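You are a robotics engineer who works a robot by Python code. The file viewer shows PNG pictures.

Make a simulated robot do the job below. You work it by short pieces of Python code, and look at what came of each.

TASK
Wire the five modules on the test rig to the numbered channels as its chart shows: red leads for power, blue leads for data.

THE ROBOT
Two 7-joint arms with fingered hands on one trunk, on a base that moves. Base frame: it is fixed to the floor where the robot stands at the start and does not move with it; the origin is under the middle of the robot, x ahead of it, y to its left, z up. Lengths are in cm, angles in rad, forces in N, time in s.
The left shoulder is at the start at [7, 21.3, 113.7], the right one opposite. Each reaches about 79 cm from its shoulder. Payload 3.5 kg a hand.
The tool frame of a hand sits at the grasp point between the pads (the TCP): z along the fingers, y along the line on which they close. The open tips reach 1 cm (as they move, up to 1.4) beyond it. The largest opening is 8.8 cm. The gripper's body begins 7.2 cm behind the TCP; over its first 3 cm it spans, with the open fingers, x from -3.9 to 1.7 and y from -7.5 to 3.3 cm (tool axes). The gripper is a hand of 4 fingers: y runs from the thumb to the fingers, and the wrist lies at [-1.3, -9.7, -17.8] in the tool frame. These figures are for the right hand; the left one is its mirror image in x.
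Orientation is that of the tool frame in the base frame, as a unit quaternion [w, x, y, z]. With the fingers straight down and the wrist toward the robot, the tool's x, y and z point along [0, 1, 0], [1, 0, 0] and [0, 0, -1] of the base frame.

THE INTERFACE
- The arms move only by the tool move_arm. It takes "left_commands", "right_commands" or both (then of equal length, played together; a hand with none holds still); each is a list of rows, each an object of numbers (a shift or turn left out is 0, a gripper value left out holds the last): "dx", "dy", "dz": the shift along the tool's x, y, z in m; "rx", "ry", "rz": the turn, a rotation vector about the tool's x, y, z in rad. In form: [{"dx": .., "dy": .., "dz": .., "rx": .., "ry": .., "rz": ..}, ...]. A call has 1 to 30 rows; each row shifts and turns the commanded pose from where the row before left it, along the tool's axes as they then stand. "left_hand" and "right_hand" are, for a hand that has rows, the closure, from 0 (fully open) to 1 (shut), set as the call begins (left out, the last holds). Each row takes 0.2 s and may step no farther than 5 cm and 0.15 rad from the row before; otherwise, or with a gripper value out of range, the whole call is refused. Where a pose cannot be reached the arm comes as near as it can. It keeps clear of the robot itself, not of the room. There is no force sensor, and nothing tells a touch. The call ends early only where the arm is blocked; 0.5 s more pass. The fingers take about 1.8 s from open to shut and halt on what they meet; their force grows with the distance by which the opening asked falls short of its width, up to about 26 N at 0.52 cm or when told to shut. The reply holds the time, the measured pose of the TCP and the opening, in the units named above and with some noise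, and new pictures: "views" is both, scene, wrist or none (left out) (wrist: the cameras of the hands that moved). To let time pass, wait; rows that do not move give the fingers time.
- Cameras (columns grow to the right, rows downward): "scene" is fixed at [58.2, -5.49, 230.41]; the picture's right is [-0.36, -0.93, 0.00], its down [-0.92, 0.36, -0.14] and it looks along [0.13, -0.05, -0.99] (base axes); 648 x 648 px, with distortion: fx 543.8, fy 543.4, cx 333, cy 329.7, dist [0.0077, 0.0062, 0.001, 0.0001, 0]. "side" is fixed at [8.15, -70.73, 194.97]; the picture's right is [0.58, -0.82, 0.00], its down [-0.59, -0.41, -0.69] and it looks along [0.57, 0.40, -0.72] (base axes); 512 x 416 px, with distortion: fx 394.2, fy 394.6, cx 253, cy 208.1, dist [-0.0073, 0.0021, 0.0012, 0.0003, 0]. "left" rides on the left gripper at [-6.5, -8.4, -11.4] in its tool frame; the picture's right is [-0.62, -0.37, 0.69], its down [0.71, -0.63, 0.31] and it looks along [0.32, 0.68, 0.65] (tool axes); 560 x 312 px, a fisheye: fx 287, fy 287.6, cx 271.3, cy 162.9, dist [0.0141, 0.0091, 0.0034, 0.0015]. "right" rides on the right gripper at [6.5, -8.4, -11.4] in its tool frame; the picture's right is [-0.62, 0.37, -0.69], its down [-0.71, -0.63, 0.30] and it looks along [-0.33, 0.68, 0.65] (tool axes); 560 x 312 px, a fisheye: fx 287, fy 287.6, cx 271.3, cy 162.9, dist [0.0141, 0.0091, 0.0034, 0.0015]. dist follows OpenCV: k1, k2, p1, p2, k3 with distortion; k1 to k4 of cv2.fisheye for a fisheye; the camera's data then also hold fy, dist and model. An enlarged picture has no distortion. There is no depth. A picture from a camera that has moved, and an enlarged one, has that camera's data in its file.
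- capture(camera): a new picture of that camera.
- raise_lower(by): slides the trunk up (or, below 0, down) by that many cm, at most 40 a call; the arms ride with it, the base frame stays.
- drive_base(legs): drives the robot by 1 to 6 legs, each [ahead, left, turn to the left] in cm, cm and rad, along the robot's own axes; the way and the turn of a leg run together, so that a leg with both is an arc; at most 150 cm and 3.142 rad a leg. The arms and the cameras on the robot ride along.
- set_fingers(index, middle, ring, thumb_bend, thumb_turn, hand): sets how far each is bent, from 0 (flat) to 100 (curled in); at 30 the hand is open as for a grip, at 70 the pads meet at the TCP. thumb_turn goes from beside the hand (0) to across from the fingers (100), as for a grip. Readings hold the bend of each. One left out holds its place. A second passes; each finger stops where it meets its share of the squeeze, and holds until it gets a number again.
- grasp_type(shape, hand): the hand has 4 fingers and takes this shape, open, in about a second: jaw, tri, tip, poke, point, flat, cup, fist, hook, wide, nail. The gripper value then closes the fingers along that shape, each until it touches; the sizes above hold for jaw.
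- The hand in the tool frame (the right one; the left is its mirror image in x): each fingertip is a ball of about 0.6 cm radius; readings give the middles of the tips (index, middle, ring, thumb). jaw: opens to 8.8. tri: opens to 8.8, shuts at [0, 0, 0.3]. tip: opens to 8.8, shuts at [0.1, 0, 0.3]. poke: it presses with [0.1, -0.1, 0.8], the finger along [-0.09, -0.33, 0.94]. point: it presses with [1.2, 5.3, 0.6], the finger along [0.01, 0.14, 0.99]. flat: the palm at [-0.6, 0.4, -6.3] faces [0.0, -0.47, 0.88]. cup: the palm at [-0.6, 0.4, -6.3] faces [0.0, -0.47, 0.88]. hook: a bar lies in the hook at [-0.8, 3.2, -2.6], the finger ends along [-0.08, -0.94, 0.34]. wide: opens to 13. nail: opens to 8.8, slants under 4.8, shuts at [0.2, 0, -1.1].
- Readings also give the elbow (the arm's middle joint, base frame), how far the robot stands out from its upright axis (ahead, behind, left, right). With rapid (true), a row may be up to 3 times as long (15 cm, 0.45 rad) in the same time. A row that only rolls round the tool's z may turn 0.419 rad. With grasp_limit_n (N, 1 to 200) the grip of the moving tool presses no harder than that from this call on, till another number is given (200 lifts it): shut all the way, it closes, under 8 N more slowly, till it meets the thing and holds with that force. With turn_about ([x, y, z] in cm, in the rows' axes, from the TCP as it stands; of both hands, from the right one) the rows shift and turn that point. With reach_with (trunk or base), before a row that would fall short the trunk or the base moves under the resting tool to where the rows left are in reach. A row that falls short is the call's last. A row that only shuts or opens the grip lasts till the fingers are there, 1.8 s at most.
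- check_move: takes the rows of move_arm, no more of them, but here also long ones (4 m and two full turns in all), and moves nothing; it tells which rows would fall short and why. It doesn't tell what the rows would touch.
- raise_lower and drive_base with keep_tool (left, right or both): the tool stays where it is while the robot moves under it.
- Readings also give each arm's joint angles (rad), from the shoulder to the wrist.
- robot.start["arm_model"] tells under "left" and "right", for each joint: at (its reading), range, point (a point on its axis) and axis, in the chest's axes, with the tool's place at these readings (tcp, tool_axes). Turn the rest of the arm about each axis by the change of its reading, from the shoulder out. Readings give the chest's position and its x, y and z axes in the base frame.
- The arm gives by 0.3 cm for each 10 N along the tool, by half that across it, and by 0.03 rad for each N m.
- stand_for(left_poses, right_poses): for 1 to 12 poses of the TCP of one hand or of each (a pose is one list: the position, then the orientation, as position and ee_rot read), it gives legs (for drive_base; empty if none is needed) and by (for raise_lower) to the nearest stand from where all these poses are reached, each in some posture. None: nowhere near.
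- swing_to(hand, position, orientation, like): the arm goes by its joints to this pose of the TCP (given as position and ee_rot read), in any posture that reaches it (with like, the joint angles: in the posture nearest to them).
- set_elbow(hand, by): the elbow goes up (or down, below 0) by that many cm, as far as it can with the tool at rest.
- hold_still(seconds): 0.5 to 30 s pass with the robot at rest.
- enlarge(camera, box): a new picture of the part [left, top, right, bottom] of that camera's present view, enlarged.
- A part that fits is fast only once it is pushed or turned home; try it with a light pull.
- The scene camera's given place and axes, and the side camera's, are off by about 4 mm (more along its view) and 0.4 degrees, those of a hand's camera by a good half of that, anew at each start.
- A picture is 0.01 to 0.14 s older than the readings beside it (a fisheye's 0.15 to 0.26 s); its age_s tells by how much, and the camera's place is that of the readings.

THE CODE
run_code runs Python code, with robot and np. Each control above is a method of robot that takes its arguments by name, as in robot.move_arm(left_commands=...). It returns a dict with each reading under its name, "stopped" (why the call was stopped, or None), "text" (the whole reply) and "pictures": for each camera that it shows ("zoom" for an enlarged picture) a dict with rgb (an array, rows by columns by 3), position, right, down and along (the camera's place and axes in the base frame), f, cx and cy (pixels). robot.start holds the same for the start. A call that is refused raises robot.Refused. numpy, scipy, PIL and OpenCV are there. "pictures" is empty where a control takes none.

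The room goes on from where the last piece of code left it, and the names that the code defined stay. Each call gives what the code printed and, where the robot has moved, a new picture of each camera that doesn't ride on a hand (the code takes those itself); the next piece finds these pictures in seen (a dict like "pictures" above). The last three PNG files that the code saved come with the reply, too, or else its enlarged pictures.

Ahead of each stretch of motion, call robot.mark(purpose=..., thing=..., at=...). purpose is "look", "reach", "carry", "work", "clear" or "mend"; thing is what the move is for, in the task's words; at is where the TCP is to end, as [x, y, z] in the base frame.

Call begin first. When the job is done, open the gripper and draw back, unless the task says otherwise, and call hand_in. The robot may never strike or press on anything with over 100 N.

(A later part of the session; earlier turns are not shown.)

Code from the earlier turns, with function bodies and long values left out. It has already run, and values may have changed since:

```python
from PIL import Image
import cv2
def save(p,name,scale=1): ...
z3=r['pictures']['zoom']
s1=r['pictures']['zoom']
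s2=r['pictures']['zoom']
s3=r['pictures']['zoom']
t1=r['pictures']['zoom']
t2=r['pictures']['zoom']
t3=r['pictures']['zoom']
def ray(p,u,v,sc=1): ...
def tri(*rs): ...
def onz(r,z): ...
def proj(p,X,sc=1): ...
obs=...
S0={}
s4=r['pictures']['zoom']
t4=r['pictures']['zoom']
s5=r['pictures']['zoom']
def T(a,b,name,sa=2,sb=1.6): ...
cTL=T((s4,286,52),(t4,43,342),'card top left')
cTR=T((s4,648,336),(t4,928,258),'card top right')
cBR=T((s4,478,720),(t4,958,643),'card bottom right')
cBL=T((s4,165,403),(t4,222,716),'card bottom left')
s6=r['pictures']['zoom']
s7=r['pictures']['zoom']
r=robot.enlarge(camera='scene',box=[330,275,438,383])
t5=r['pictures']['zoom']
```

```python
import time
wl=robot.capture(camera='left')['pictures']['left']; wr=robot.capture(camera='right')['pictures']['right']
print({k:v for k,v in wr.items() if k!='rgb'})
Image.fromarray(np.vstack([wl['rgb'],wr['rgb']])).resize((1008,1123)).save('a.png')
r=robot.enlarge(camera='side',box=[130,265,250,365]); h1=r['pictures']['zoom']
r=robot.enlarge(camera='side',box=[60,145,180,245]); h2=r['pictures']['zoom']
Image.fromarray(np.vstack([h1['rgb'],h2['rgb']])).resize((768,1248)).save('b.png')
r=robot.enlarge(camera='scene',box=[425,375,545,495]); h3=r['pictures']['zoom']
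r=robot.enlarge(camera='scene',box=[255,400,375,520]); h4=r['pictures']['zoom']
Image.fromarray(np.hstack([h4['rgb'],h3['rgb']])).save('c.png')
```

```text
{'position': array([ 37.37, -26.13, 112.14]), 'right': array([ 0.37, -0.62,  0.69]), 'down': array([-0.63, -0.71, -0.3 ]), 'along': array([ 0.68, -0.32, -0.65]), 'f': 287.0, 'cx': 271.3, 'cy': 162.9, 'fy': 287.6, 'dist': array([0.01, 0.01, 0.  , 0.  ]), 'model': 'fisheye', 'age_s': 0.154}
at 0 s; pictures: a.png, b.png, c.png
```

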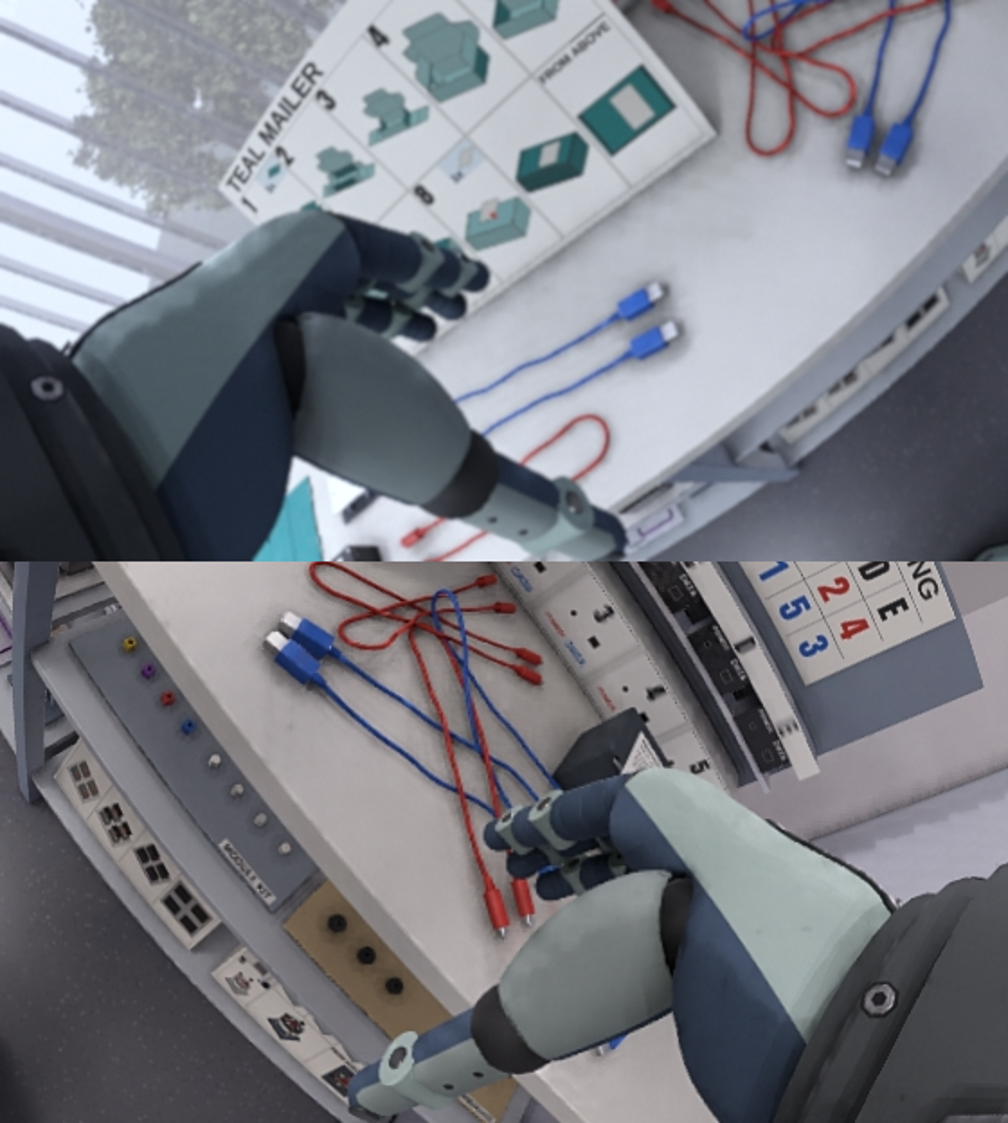

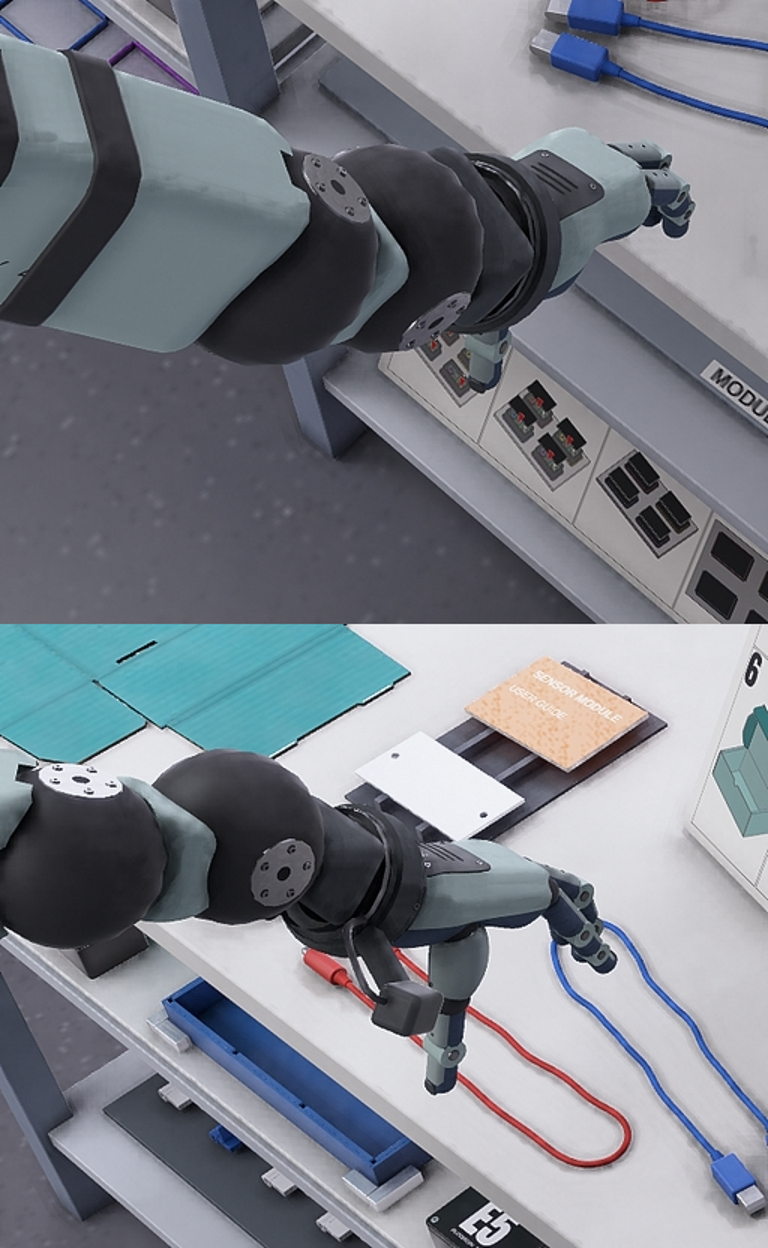

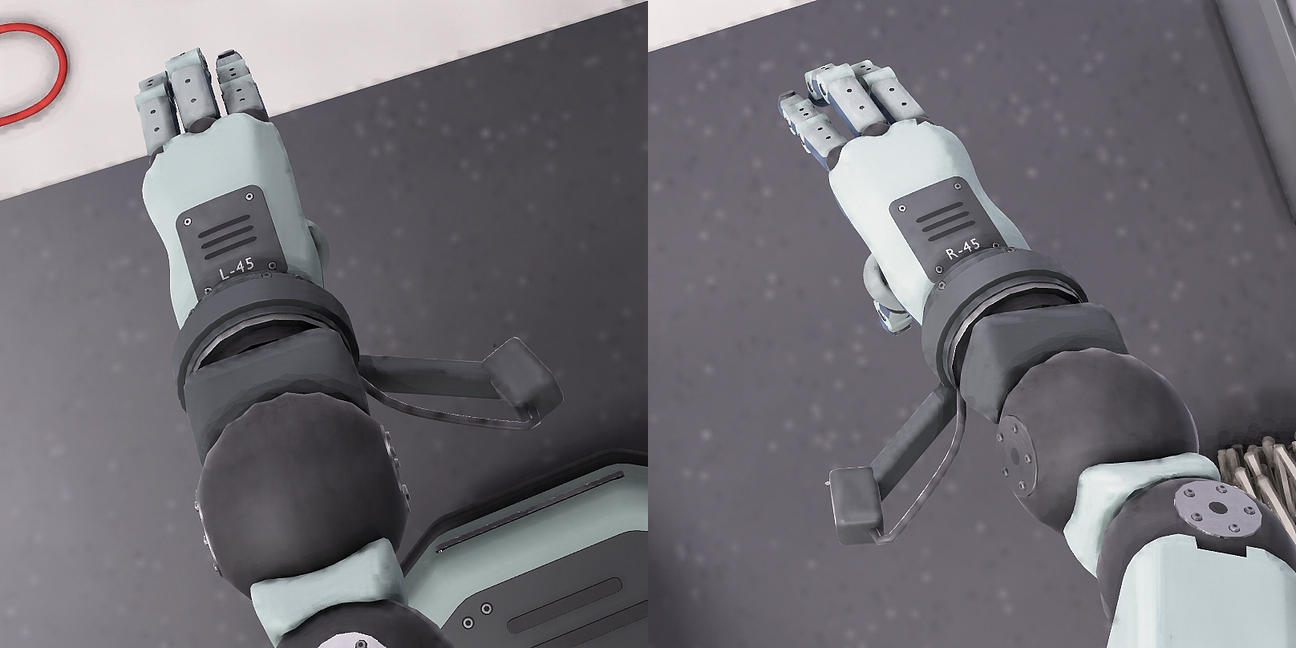

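```python
def onplane(r,p0,n):
    o,d=r; return o+d*((np.array(p0)-o)@n)/(d@n)
P=np.array([S0[k] for k in S0]); c=P.mean(0); u,s_,vt=np.linalg.svd((P-c)[:,:2]); tt=np.array([*vt[0],0]); tt*=np.sign(tt[1]); nn=np.array([tt[1],-tt[0],0]); print('n',nn.round(4),np.degrees(np.arctan2(nn[1],nn[0])))
O1=onplane(ray(s1,215,460,2),c,nn); print('1p',O1)
def rig(X): q=np.array(X)-O1; return np.array([-q@nn,q@tt,X[2]])
for k in S0: print(k,rig(S0[k]))
lat=(cTL-cTR+cBL-cBR); lat[2]=0; lat/=np.linalg.norm(lat); print('lat',lat)
for zt in (86.7,87.0):
    foot=onz(ray(s6,553,425,2),zt); f2=onz(ray(s6,410,503,2),zt); up=onplane(ray(s6,503,293,2),foot,lat); pc=onz(ray(s6,755,566,2),zt)
    print('foot',rig(foot),'f2',rig(f2),'up',rig(up),'plate corner',rig(pc), 'edge pt', rig(onz(ray(s6,550,378,2),zt)))
print([rig(x) for x in (cTL,cTR,cBR,cBL)])
r=robot.enlarge(camera='scene',box=[70,195,200,325]); t6=r['pictures']['zoom']; save(t6,'a.png',1.4)
r=robot.enlarge(camera='scene',box=[440,150,640,350]); t7=r['pictures']['zoom']; save(t7,'b.png',1.4)
r=robot.enlarge(camera='scene',box=[150,330,310,490]); t8=r['pictures']['zoom']; save(t8,'c.png',1.4)
```

```text
n [ 1.   -0.07  0.  ] -4.093092298827686
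1p [98.93 -8.97 91.73]
Ad [ -0.02  -4.18 103.14]
Bp [ -0.01 -10.96 103.09]
Bd [  0.01 -15.16 103.09]
Cp [  0.   -21.93 103.07]
Cd [ -0.02 -26.13 102.94]
Dp [  0.   -32.92 102.94]
Dd [ -0.02 -37.12 102.93]
Ep [ -0.01 -43.92 102.87]
Ed [ -0.02 -48.12 102.82]
1d [ 0.01 -4.23 91.79]
2p [ -0.   -10.96  91.71]
2d [  0.02 -15.18  91.72]
3p [  0.01 -21.95  91.63]
3d [  0.01 -26.14  91.62]
4p [  0.   -32.91  91.56]
4d [  0.01 -37.13  91.56]
5p [  0.02 -43.91  91.47]
5d [  0.01 -48.14  91.43]
lat [0.27 0.96 0.  ]
foot [ 3.23 -0.52 86.7 ] f2 [ 8.44  0.72 86.7 ] up [ 5.07 -0.14 93.36] plate corner [ 3.99 -8.79 86.7 ] edge pt [ 1.73  0.83 86.7 ]
foot [ 3.46 -0.7  87.  ] f2 [ 8.66  0.53 87.  ] up [ 5.29 -0.33 93.64] plate corner [ 4.22 -8.95 87.  ] edge pt [ 1.96  0.64 87.  ]
[array([ -0.35,  32.85, 113.02]), array([  8.17,  -7.98, 113.22]), array([22.71, -5.09, 87.26]), array([14.48, 35.47, 87.52])]
at 0 s; pictures: a.png, b.png, c.png
```

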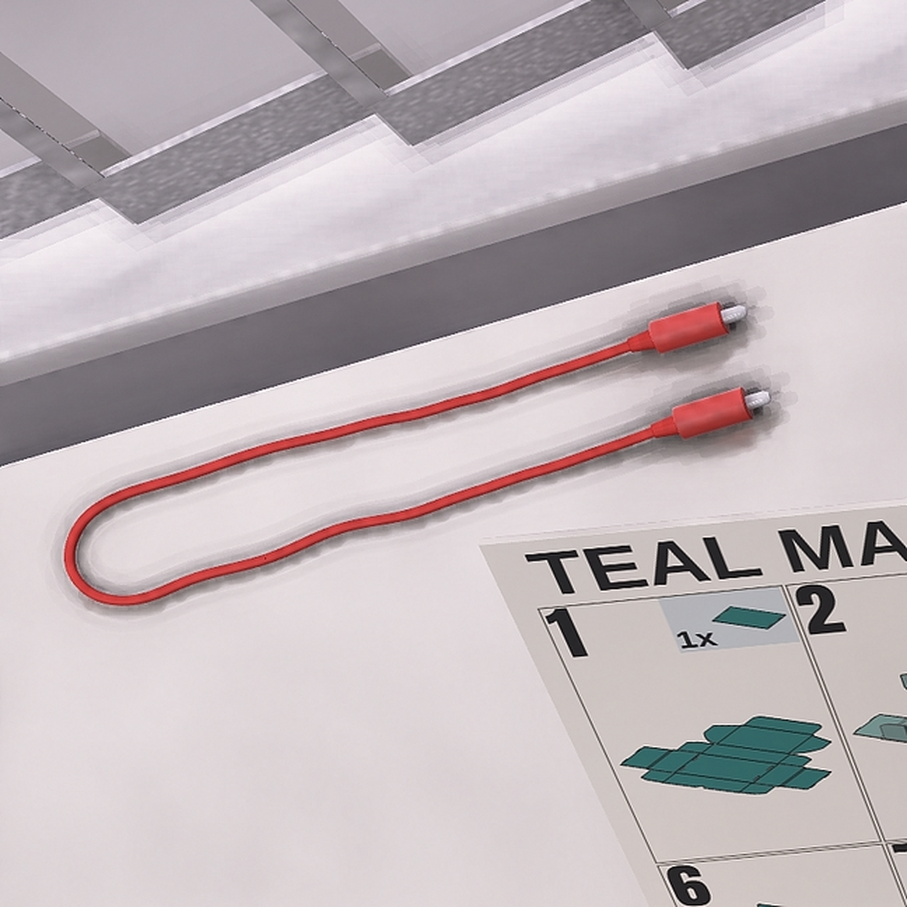

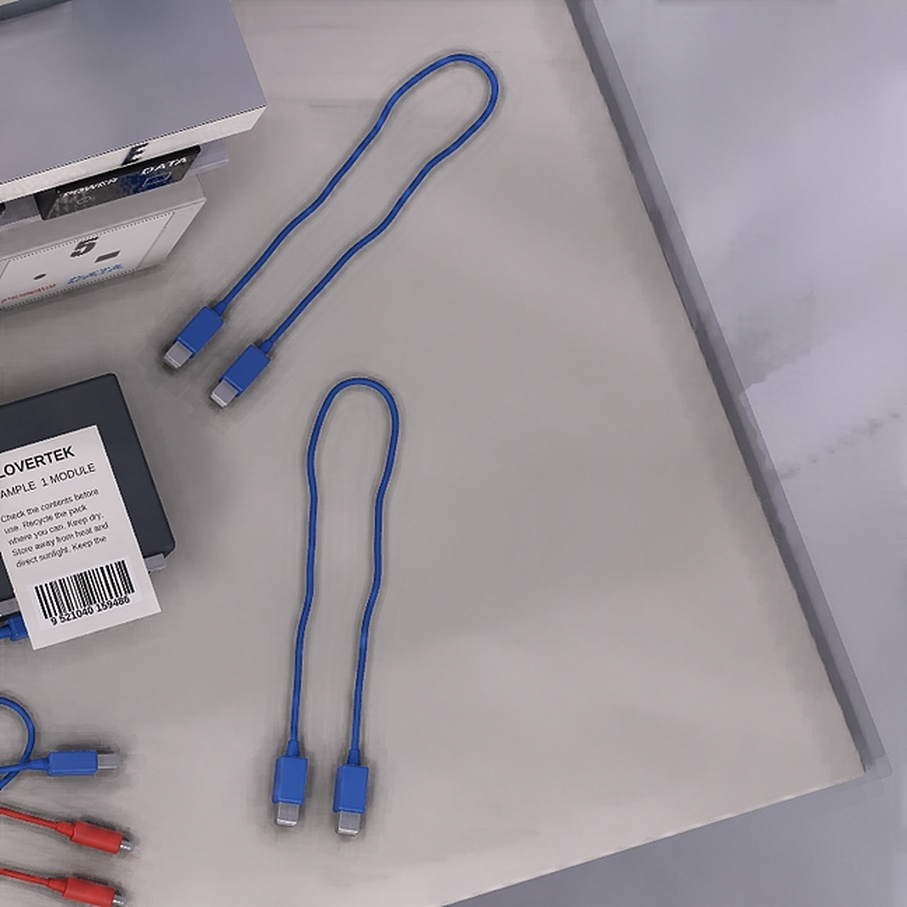

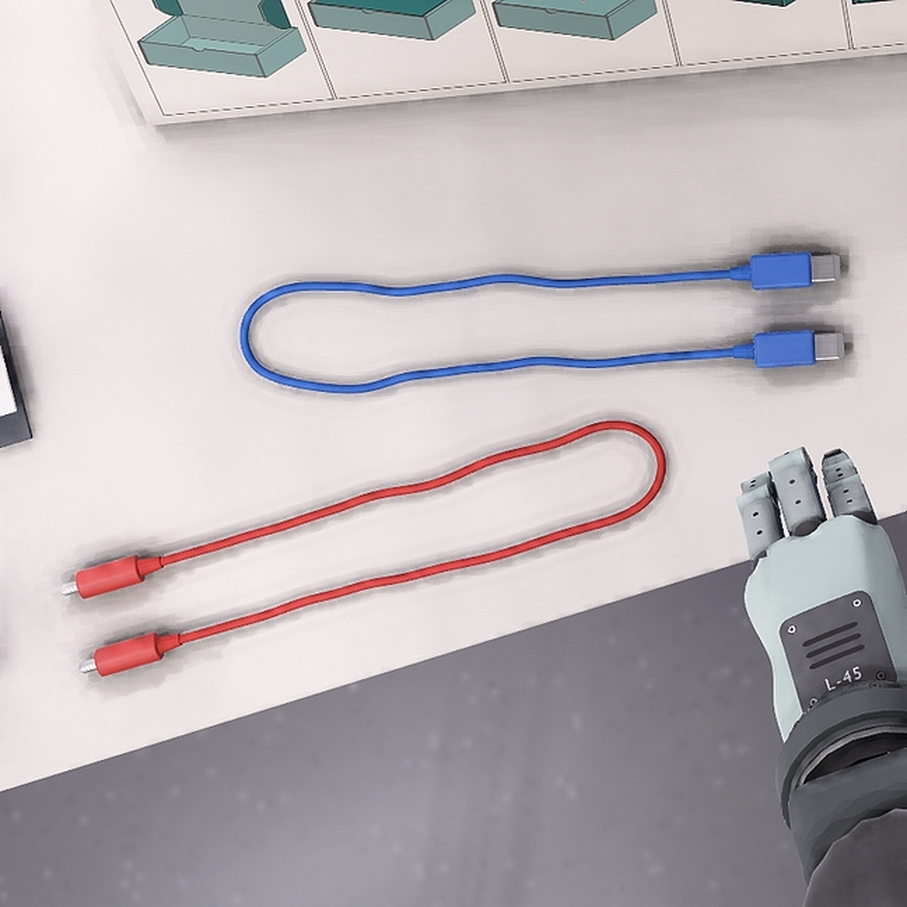

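```python
sc0=robot.start['pictures']['scene']; sd0=robot.start['pictures']['side']
ZT=87.0
for u,v in [(0,516),(300,425),(635,321),(555,121),(100,252),(225,215)]: print('table',(u,v),onz(ray(sc0,u,v),ZT))
for nm,(u,v) in dict(r5a=(688,326),r5b=(710,413),r5loop=(68,555),r5loopb=(120,601)).items(): print(nm,onz(ray(t6,u,v,1.4),87.3))
for nm,(u,v) in dict(b4a=(201,330),b4b=(246,368),b4loop=(480,62),b5a=(290,780),b5b=(351,790),b5loop=(357,381),corner=(865,772)).items(): print(nm,onz(ray(t7,u,v,1.4),88))
for nm,(u,v) in dict(b3a=(781,270),b3b=(785,349),b3loop=(245,335),r4a=(110,577),r4b=(128,654),r4loop=(662,460)).items(): print(nm,onz(ray(t8,u,v,1.4),88))
r=robot.enlarge(camera='scene',box=[300,340,608,648]); t9=r['pictures']['zoom']; save(t9,'a.png',1.5)
r=robot.enlarge(camera='side',box=[0,160,320,416]); s9=r['pictures']['zoom']; save(s9,'b.png',2)
r=robot.enlarge(camera='right',box=[0,0,280,312]); w9=r['pictures']['zoom']; save(w9,'c.png',1.8)
print(robot.stand_for(left_poses=[[108,20,88,0,0.707,0.707,0]])['text'])
print(robot.stand_for(right_poses=[[95,-30,92,0,0.707,0.707,0]])['text'])
```

```text
table (0, 516) [63.6  82.54 87.  ]
table (300, 425) [57.41  4.   87.  ]
table (635, 321) [ 50.98 -88.9   87.  ]
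table (555, 121) [110.69 -92.72  87.  ]
table (100, 252) [120.41  38.4   87.  ]
table (225, 215) [118.12   3.23  87.  ]
r5a [116.33  20.    87.3 ]
r5b [112.69  20.32  87.3 ]
r5loop [116.26  45.32  87.3 ]
r5loopb [113.79  43.99  87.3 ]
b4a [ 90.26 -61.86  88.  ]
b4b [ 87.12 -63.44  88.  ]
b4loop [ 99.78 -84.52  88.  ]
b5a [ 63.24 -55.85  88.  ]
b5b [ 61.41 -58.94  88.  ]
b5loop [ 83.98 -69.32  88.  ]
corner [ 51.57 -87.43  88.  ]
b3a [70.01  2.62 88.  ]
b3b [66.56  3.71 88.  ]
b3loop [76.07 26.62 88.  ]
r4a [67.93 35.89 88.  ]
r4b [64.39 36.23 88.  ]
r4loop [63.85 10.71 88.  ]
legs: [[30.0, 15.0, 0.0], [0.0, 0.0, -1.047]]
by: 0.0
legs: [[30.0, 0.0, 0.0], [0.0, 0.0, 0.262]]
by: 0.0
at 0 s; pictures: scene, side, a.png, b.png, c.png
```

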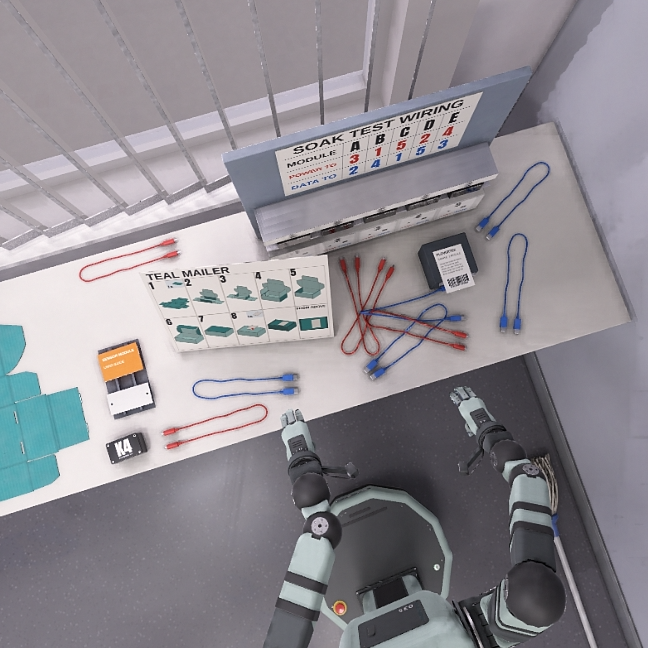

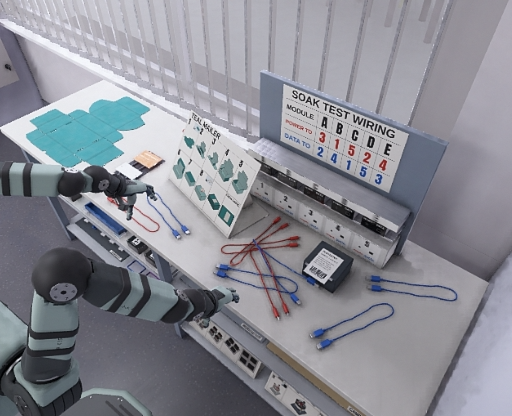

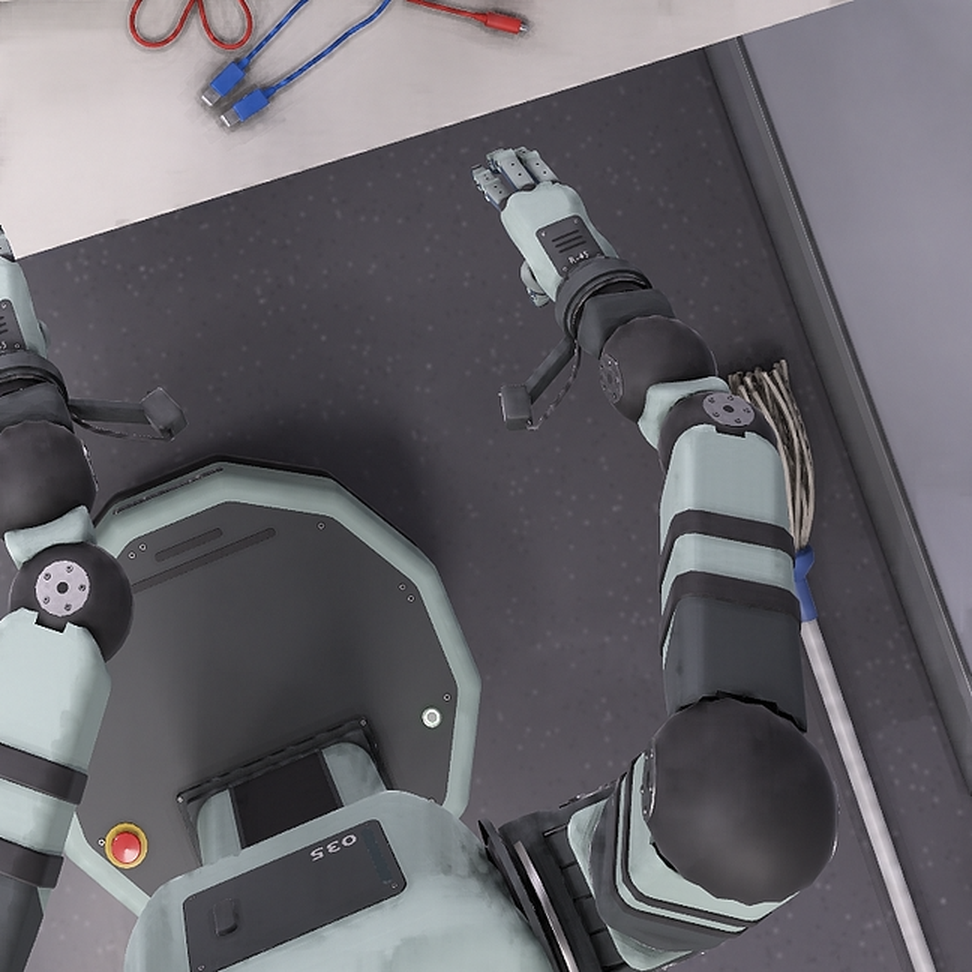

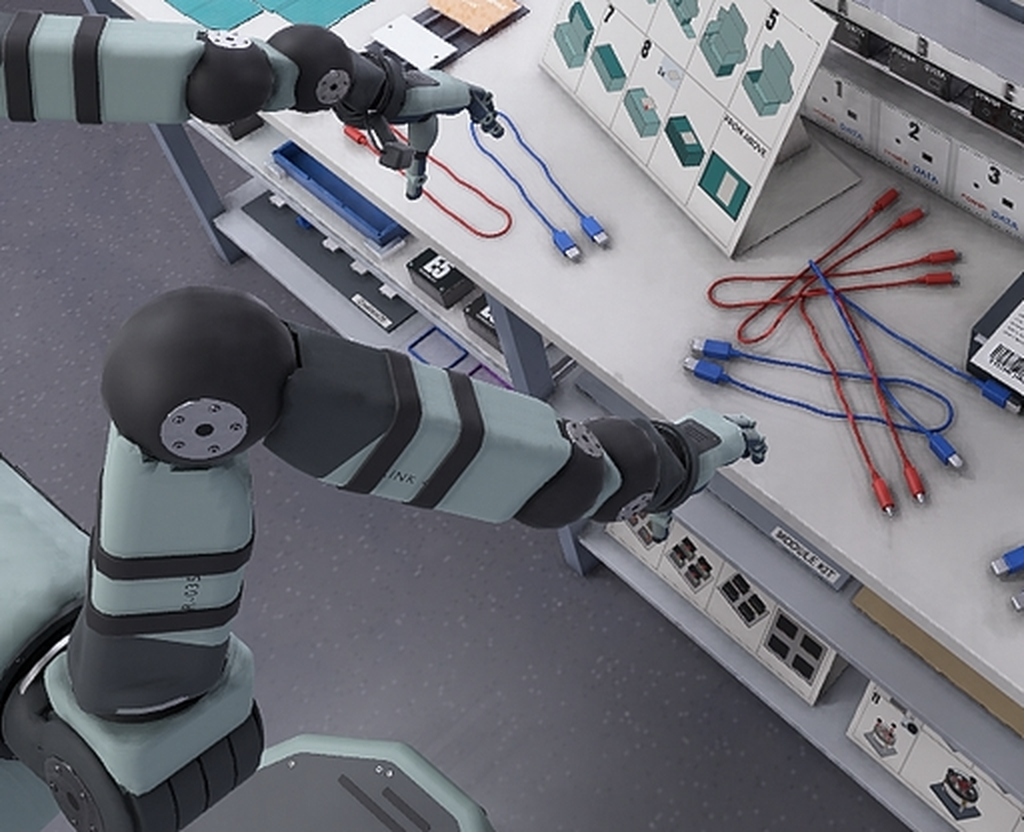

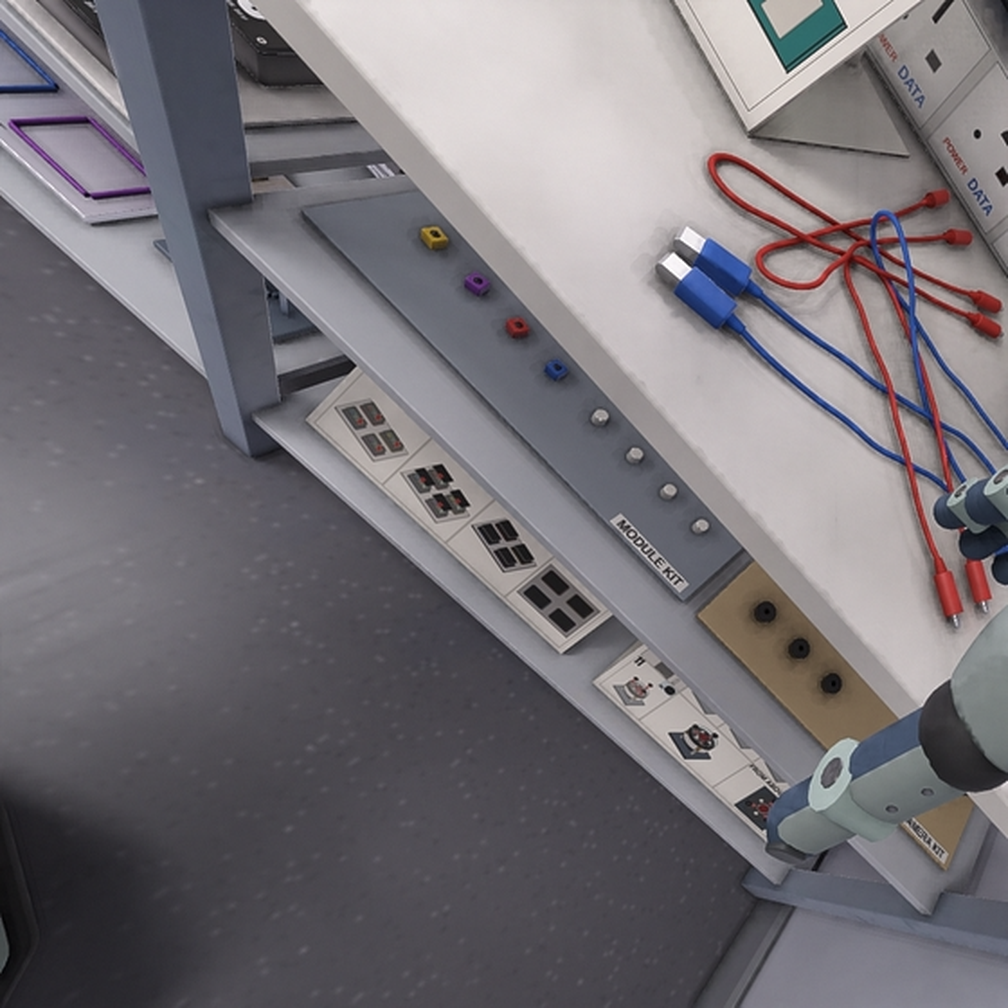

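```python
src='''
import numpy as np
from scipy.spatial.transform import Rotation as Rot
AM=robot.start['arm_model']
def rodr(a,t):
    K=np.array([[0,-a[2],a[1]],[a[2],0,-a[0]],[-a[1],a[0],0]]); return np.eye(3)+np.sin(t)*K+(1-np.cos(t))*K@K
MD={}
for h in ('left','right'):
    m=AM[h]; ax=np.array(m['axis'],float); ax/=np.linalg.norm(ax,axis=1)[:,None]
    U,_,Vt=np.linalg.svd(np.array(m['tool_axes']).T)
    MD[h]=dict(at=np.array(m['at']),rg=np.array(m['range']),pt=np.array(m['point'],float),ax=ax,tcp=np.array(m['tcp'],float),R=U@Vt)
def fk(h,q):
    m=MD[h]; R=np.eye(3); t=np.zeros(3); pts=[]; axs=[]
    for i in range(7):
        pts.append(R@m['pt'][i]+t); axs.append(R@m['ax'][i])
        Ri=rodr(m['ax'][i],q[i]-m['at'][i]); t=t+R@(m['pt'][i]-Ri@m['pt'][i]); R=R@Ri
    return R@m['tcp']+t,R@m['R'],np.array(pts),np.array(axs)
def rotv(R):
    return Rot.from_matrix(R).as_rotvec()
def Rz(a): return rodr(np.array([0,0,1.]),a)
def chest(st):
    x,y,psi,z=st; return np.array([x,y,z])+Rz(psi)@np.array([0.45,0,0]),Rz(psi)
def ik(h,p,R,q0,st,it=80,mg=0.05,center=0.0):
    c,C=chest(st); p=C.T@(np.array(p)-c); R=C.T@R; m=MD[h]; q=np.array(q0,float); lo=m['rg'][:,0]+mg; hi=m['rg'][:,1]-mg; q=np.clip(q,lo,hi)
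    mid=(lo+hi)/2; half=(hi-lo)/2
    for k in range(it):
        t,Rt,pts,axs=fk(h,q); e=np.r_[(p-t)/20,rotv(R@Rt.T)]
        if np.abs(e).max()<1e-3 and (center==0 or k>it-10): break
        J=np.vstack([np.cross(axs,t-pts).T/20,axs.T])
        w=np.ones(7)
        for _ in range(3):
            Jw=J*w; Ji=Jw.T@np.linalg.inv(Jw@Jw.T+2e-3*np.eye(6)); dq=Ji@e
            bad=((q+dq<lo)&(q<=lo+1e-6))|((q+dq>hi)&(q>=hi-1e-6))
            if not (bad&(w>0)).any(): break
            w[bad]=0
        if center and k<it-10:
            g=-((q-mid)/half)**7/half*center; dq=dq+(np.eye(7)-np.linalg.pinv(J)@J)@g
        s=np.abs(dq).max(); dq*=min(1,0.3/s) if s>0 else 1
        q=np.clip(q+dq,lo,hi)
    t,Rt,pts,axs=fk(h,q)
    return q,np.linalg.norm(p-t),np.linalg.norm(rotv(R@Rt.T)),pts@C.T+c
def margin(h,q):
    r=MD[h]['rg']; return np.minimum(q-r[:,0],r[:,1]-q)
def q2R(q): return Rot.from_quat([q[1],q[2],q[3],q[0]]).as_matrix()
def R2q(R): q=Rot.from_matrix(R).as_quat(); return [float(q[3]),float(q[0]),float(q[1]),float(q[2])]
def graspR(h,yaw,tilt,roll=0,side='U'):
    # plug axis a (horizontal, yaw); tool z leans toward a by tilt; index side toward a (U) or away (D); roll about a
    a=np.array([np.cos(yaw),np.sin(yaw),0]); up=np.array([0,0,1.])
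    z=a*np.sin(tilt)-up*np.cos(tilt); f=a*np.cos(tilt)+up*np.sin(tilt)
    x=f*(1 if h=='right' else -1)*(1 if side=='U' else -1); y=np.cross(z,x)
    return rodr(a,roll)@np.c_[x,y,z]
'''
exec(src); D=np.radians
for h in ('left','right'):
    t,R,pts,_=fk(h,robot.start[h+'_joint angles']); print(h,t+robot.start['chest position'],robot.start[h+'_position']); print(np.linalg.norm(np.diff(pts,axis=0),axis=1)); print(((pts-t)@R)[4:])
for u,v in [(220,457),(330,476),(430,560),(481,685),(465,812)]: print('base',[onz(ray(t9,u,v,1.5),z)[:2] for z in (10,25)])
for u,v in [(730,375),(785,365),(805,590),(915,970)]: print('mop',onz(ray(t9,u,v,1.5),3))
print('wall',onz(ray(t9,705,50,1.5),0),onz(ray(t9,950,680,1.5),0))
print('leg foot',tri(ray(s9,583,575,2),ray(w9,251,457,1.8)))
print('mid shelf corner',tri(ray(s9,548,398,2),ray(w9,208,210,1.8)))
print('low shelf corner',tri(ray(s9,580,528,2),ray(w9,252,415,1.8)))
print(w9['rgb'].shape,{k:v for k,v in w9.items() if k!='rgb'})
```

```text
left [ 54.92   3.01 110.96] [55.18, 3.09, 110.7]
[ 6.75  8.85 20.86 22.35  7.24  5.5 ]
[[  1.45 -16.   -21.32]
 [  1.26  -9.69 -17.79]
 [  1.26  -6.38 -13.39]]
right [ 45.56 -32.72 100.86] [45.75, -32.63, 100.71]
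[ 6.75  8.85 20.87 22.35  7.23  5.5 ]
[[ -1.24 -14.09 -23.52]
 [ -1.27  -9.69 -17.78]
 [ -1.26  -6.38 -13.39]]
base [array([25.73, -8.36]), array([27.94, -8.16])]
base [array([ 18.69, -20.26]), array([ 21.38, -19.25])]
base [array([  4.96, -27.97]), array([  8.58, -26.44])]
base [array([-10.84, -28.13]), array([ -6.14, -26.59])]
base [array([-23.63, -20.63]), array([-18.06, -19.6 ])]
mop [ 10.56 -73.7    3.  ]
mop [  9.16 -80.85   3.  ]
mop [-17.24 -71.69   3.  ]
mop [-63.09 -65.71   3.  ]
wall [ 50.16 -88.9    0.  ] [-34.95 -85.26   0.  ]
leg foot (array([61.3, 10.9,  7.2]), [0.37, 0.37])
mid shelf corner (array([67.21, 17.4 , 43.12]), [1.077, 1.077])
low shelf corner (array([58.32,  4.43, 34.08]), [0.655, 0.655])
(560, 560, 3) {'position': array([ 37.37, -26.13, 112.14]), 'right': array([ 0.37, -0.62,  0.69]), 'down': array([-0.63, -0.71, -0.3 ]), 'along': array([ 0.68, -0.32, -0.65]), 'f': 319.4, 'cx': 521.4, 'cy': 295.8, 'age_s': 0.154}
at 0 s; pictures: none, as the robot has not moved
```

```python
robot.mark(purpose='reach',thing='red lead',at=[55.2,3.1,110.7])
r=robot.grasp_type(shape='tip',hand='left'); print(r['text'])
h2=robot.enlarge(camera='side',box=[100,160,180,225])['pictures']['zoom']; save(h2,'a.png',2)
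w=robot.enlarge(camera='left',box=[100,80,400,312])['pictures']['zoom']; save(w,'b.png',1.8)
h4=robot.enlarge(camera='scene',box=[250,395,358,503])['pictures']['zoom']; save(h4,'c.png',1.4)
```

```text
time: 0.9
left_position: [55.2, 3.09, 110.66]
left_ee_rot: [-0.001, 0.707, 0.707, 0.001]
left_opening: 8.81
left_shape: tip
left_bend: [31.0, 90.0, 92.0, 33.0, 97.0]
left_fingertips: [[-0.03, 4.84, 0.19], [0.65, -0.36, -3.44], [2.1, -0.72, -4.17], [-0.01, -5.0, 0.11]]
left_joint angles: [2.663, -0.038, 0.667, 1.607, 0.641, -0.417, 0.065]
left_elbow: [22.48, 18.7, 138.61]
right_position: [45.73, -32.61, 100.72]
right_ee_rot: [-0.001, 0.707, 0.707, 0.0]
right_opening: 8.75
right_shape: jaw
right_bend: [30.0, 30.0, 30.0, 30.0, 97.0]
right_fingertips: [[0.55, 4.92, 0.17], [-0.88, 5.06, 0.27], [-2.32, 5.12, 0.01], [0.01, -4.97, 0.12]]
right_joint angles: [2.779, 0.019, -0.571, 2.197, -0.466, -0.01, -0.337]
right_elbow: [19.81, -23.59, 140.57]
trunk travel left (down, up): [-70.0, 14.0]
robot x, y, heading: [-0.08, -0.19, 0.0]
stands out: [60.8, 26.5, 27.4, 38.8]
chest position: [0.38, -0.21, 113.56]
chest axes: [[1.0, 0.0, -0.0028], [0.0, 1.0, 0.0009], [0.0028, -0.0009, 1.0]]
at 1 s; pictures: scene, side, a.png, b.png, c.png
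```

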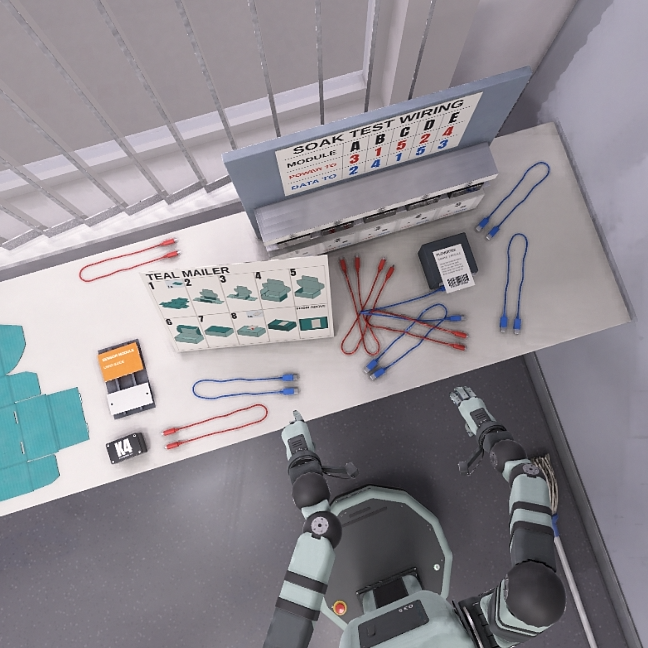

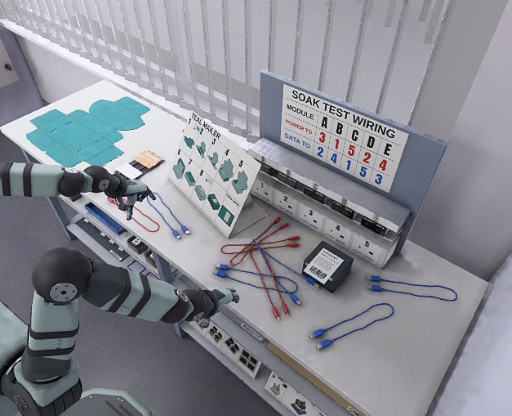

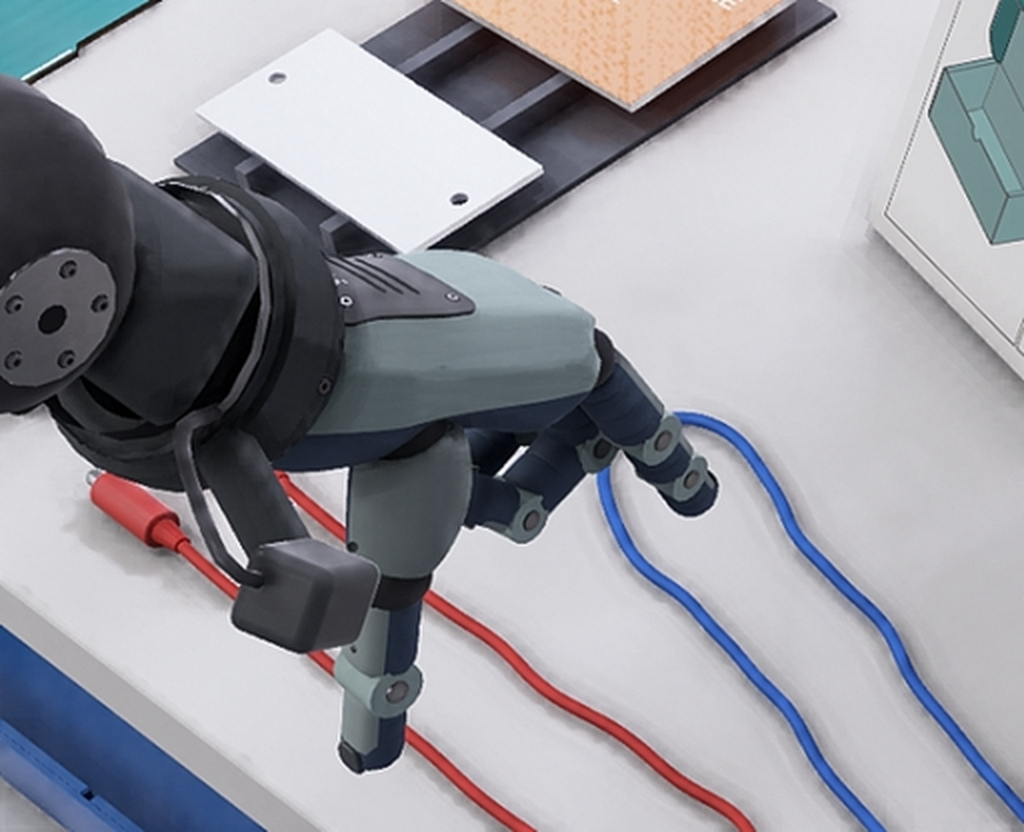

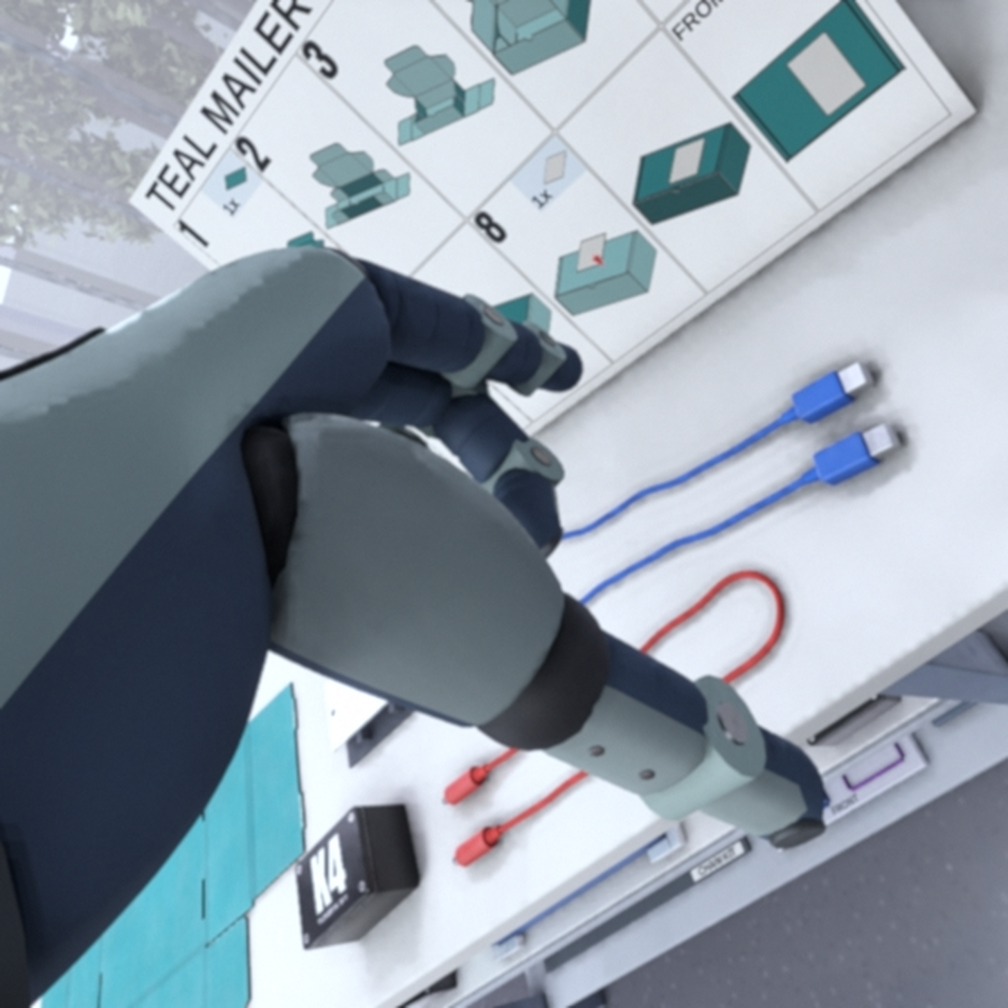

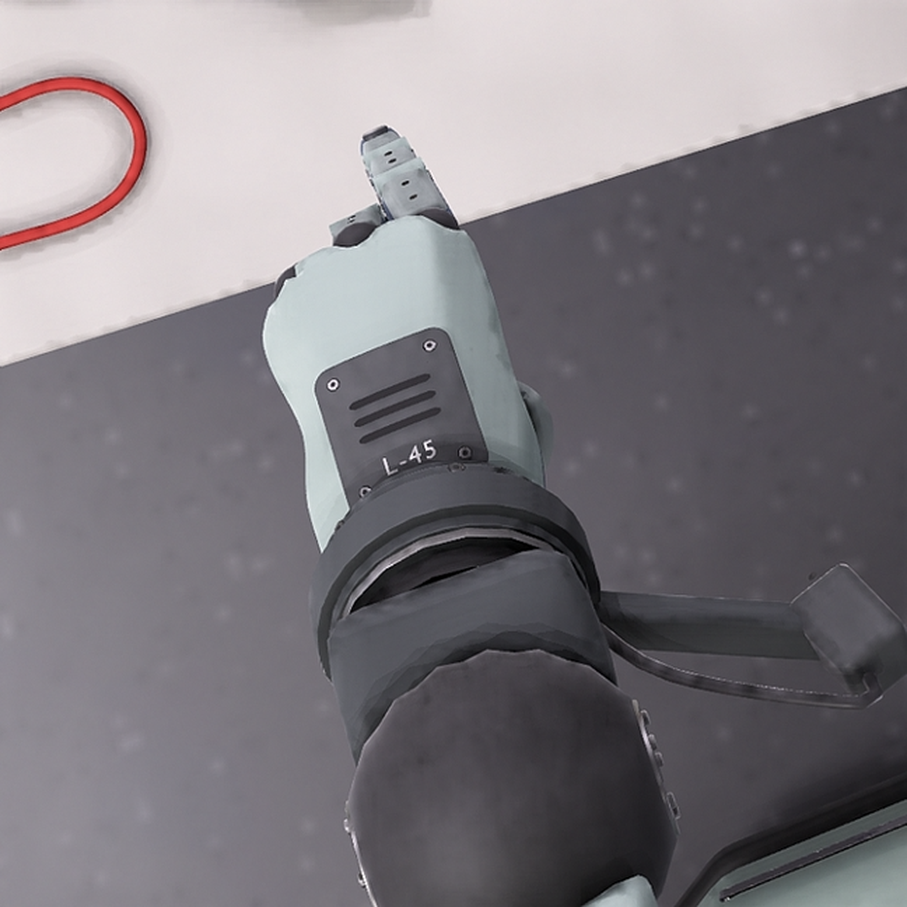

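```python
st=r
pL=np.array(st['left_position']); RL=q2R(st['left_ee_rot'])
def tool(X): return RL.T@(X-pL)
pts={'mid DIP':((531,521),(541,457)),'idx PIP':((664,440),(491,317)),'idx DIP':((692,479),(547,345)),'thumb IP':((396,691),(729,722)),'idx tip':((697,496),(558,368)),'thumb tip':((372,745),(790,805))}
for k,(a,b) in pts.items():
    X,e=tri(ray(h2,*a,2),ray(w,*b,1.8)); print(k,tool(X),e)
for i,f in enumerate(st['left_fingertips']):
    X=pL+RL@np.array(f); print(i,proj(h2,X,2),proj(w,X,1.8),proj(h4,X,1.4))
for nm,f in dict(cam=[-6.5,-8.4,-11.4],j6=[1.26,-9.69,-17.79],j7=[1.26,-6.38,-13.39]).items():
    X=pL+RL@np.array(f); print(nm,proj(h2,X,2),proj(h4,X,1.4))
X,e=tri(ray(h2,305,592,2),ray(h4,848,630,1.4)); print('cam body',tool(X),e)
print('px per cm side',h2['f']*2/((pL+[0,0,10]-h2['position'])@h2['along']),'scene',h4['f']*1.4/((pL+[-8,0,12]-h4['position'])@h4['along']))
```

```text
mid DIP [-0.35  0.78 -2.61] [0.286, 0.286]
idx PIP [-0.77  4.58 -2.55] [0.194, 0.194]
idx DIP [-0.38  5.32 -0.37] [0.252, 0.252]
thumb IP [-1.97 -5.06 -3.27] [0.228, 0.228]
idx tip [0.23 5.76 0.82] [0.18, 0.18]
thumb tip [-1.56 -5.81 -2.02] [0.255, 0.255]
0 [674.57 511.15] [551.34 375.54] [363.9 169.8]
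1 [459.75 517.94] [472.98 534.93] [401.14 377.89]
2 [396.5  478.33] [392.18 602.43] [349.63 414.78]
3 [361.14 758.56] [764.84 780.98] [497.38 532.95]
cam [327.3  614.29] [792.06 614.37]
j6 [-69.01 264.1 ] [485.53 835.99]
j7 [120.73 334.24] [442.24 664.97]
cam body [ -7.5   -9.1  -13.28] [0.156, 0.156]
px per cm side 45.85320355633114 scene 43.66335953213855
at 1 s; pictures: none, as the robot has not moved
```

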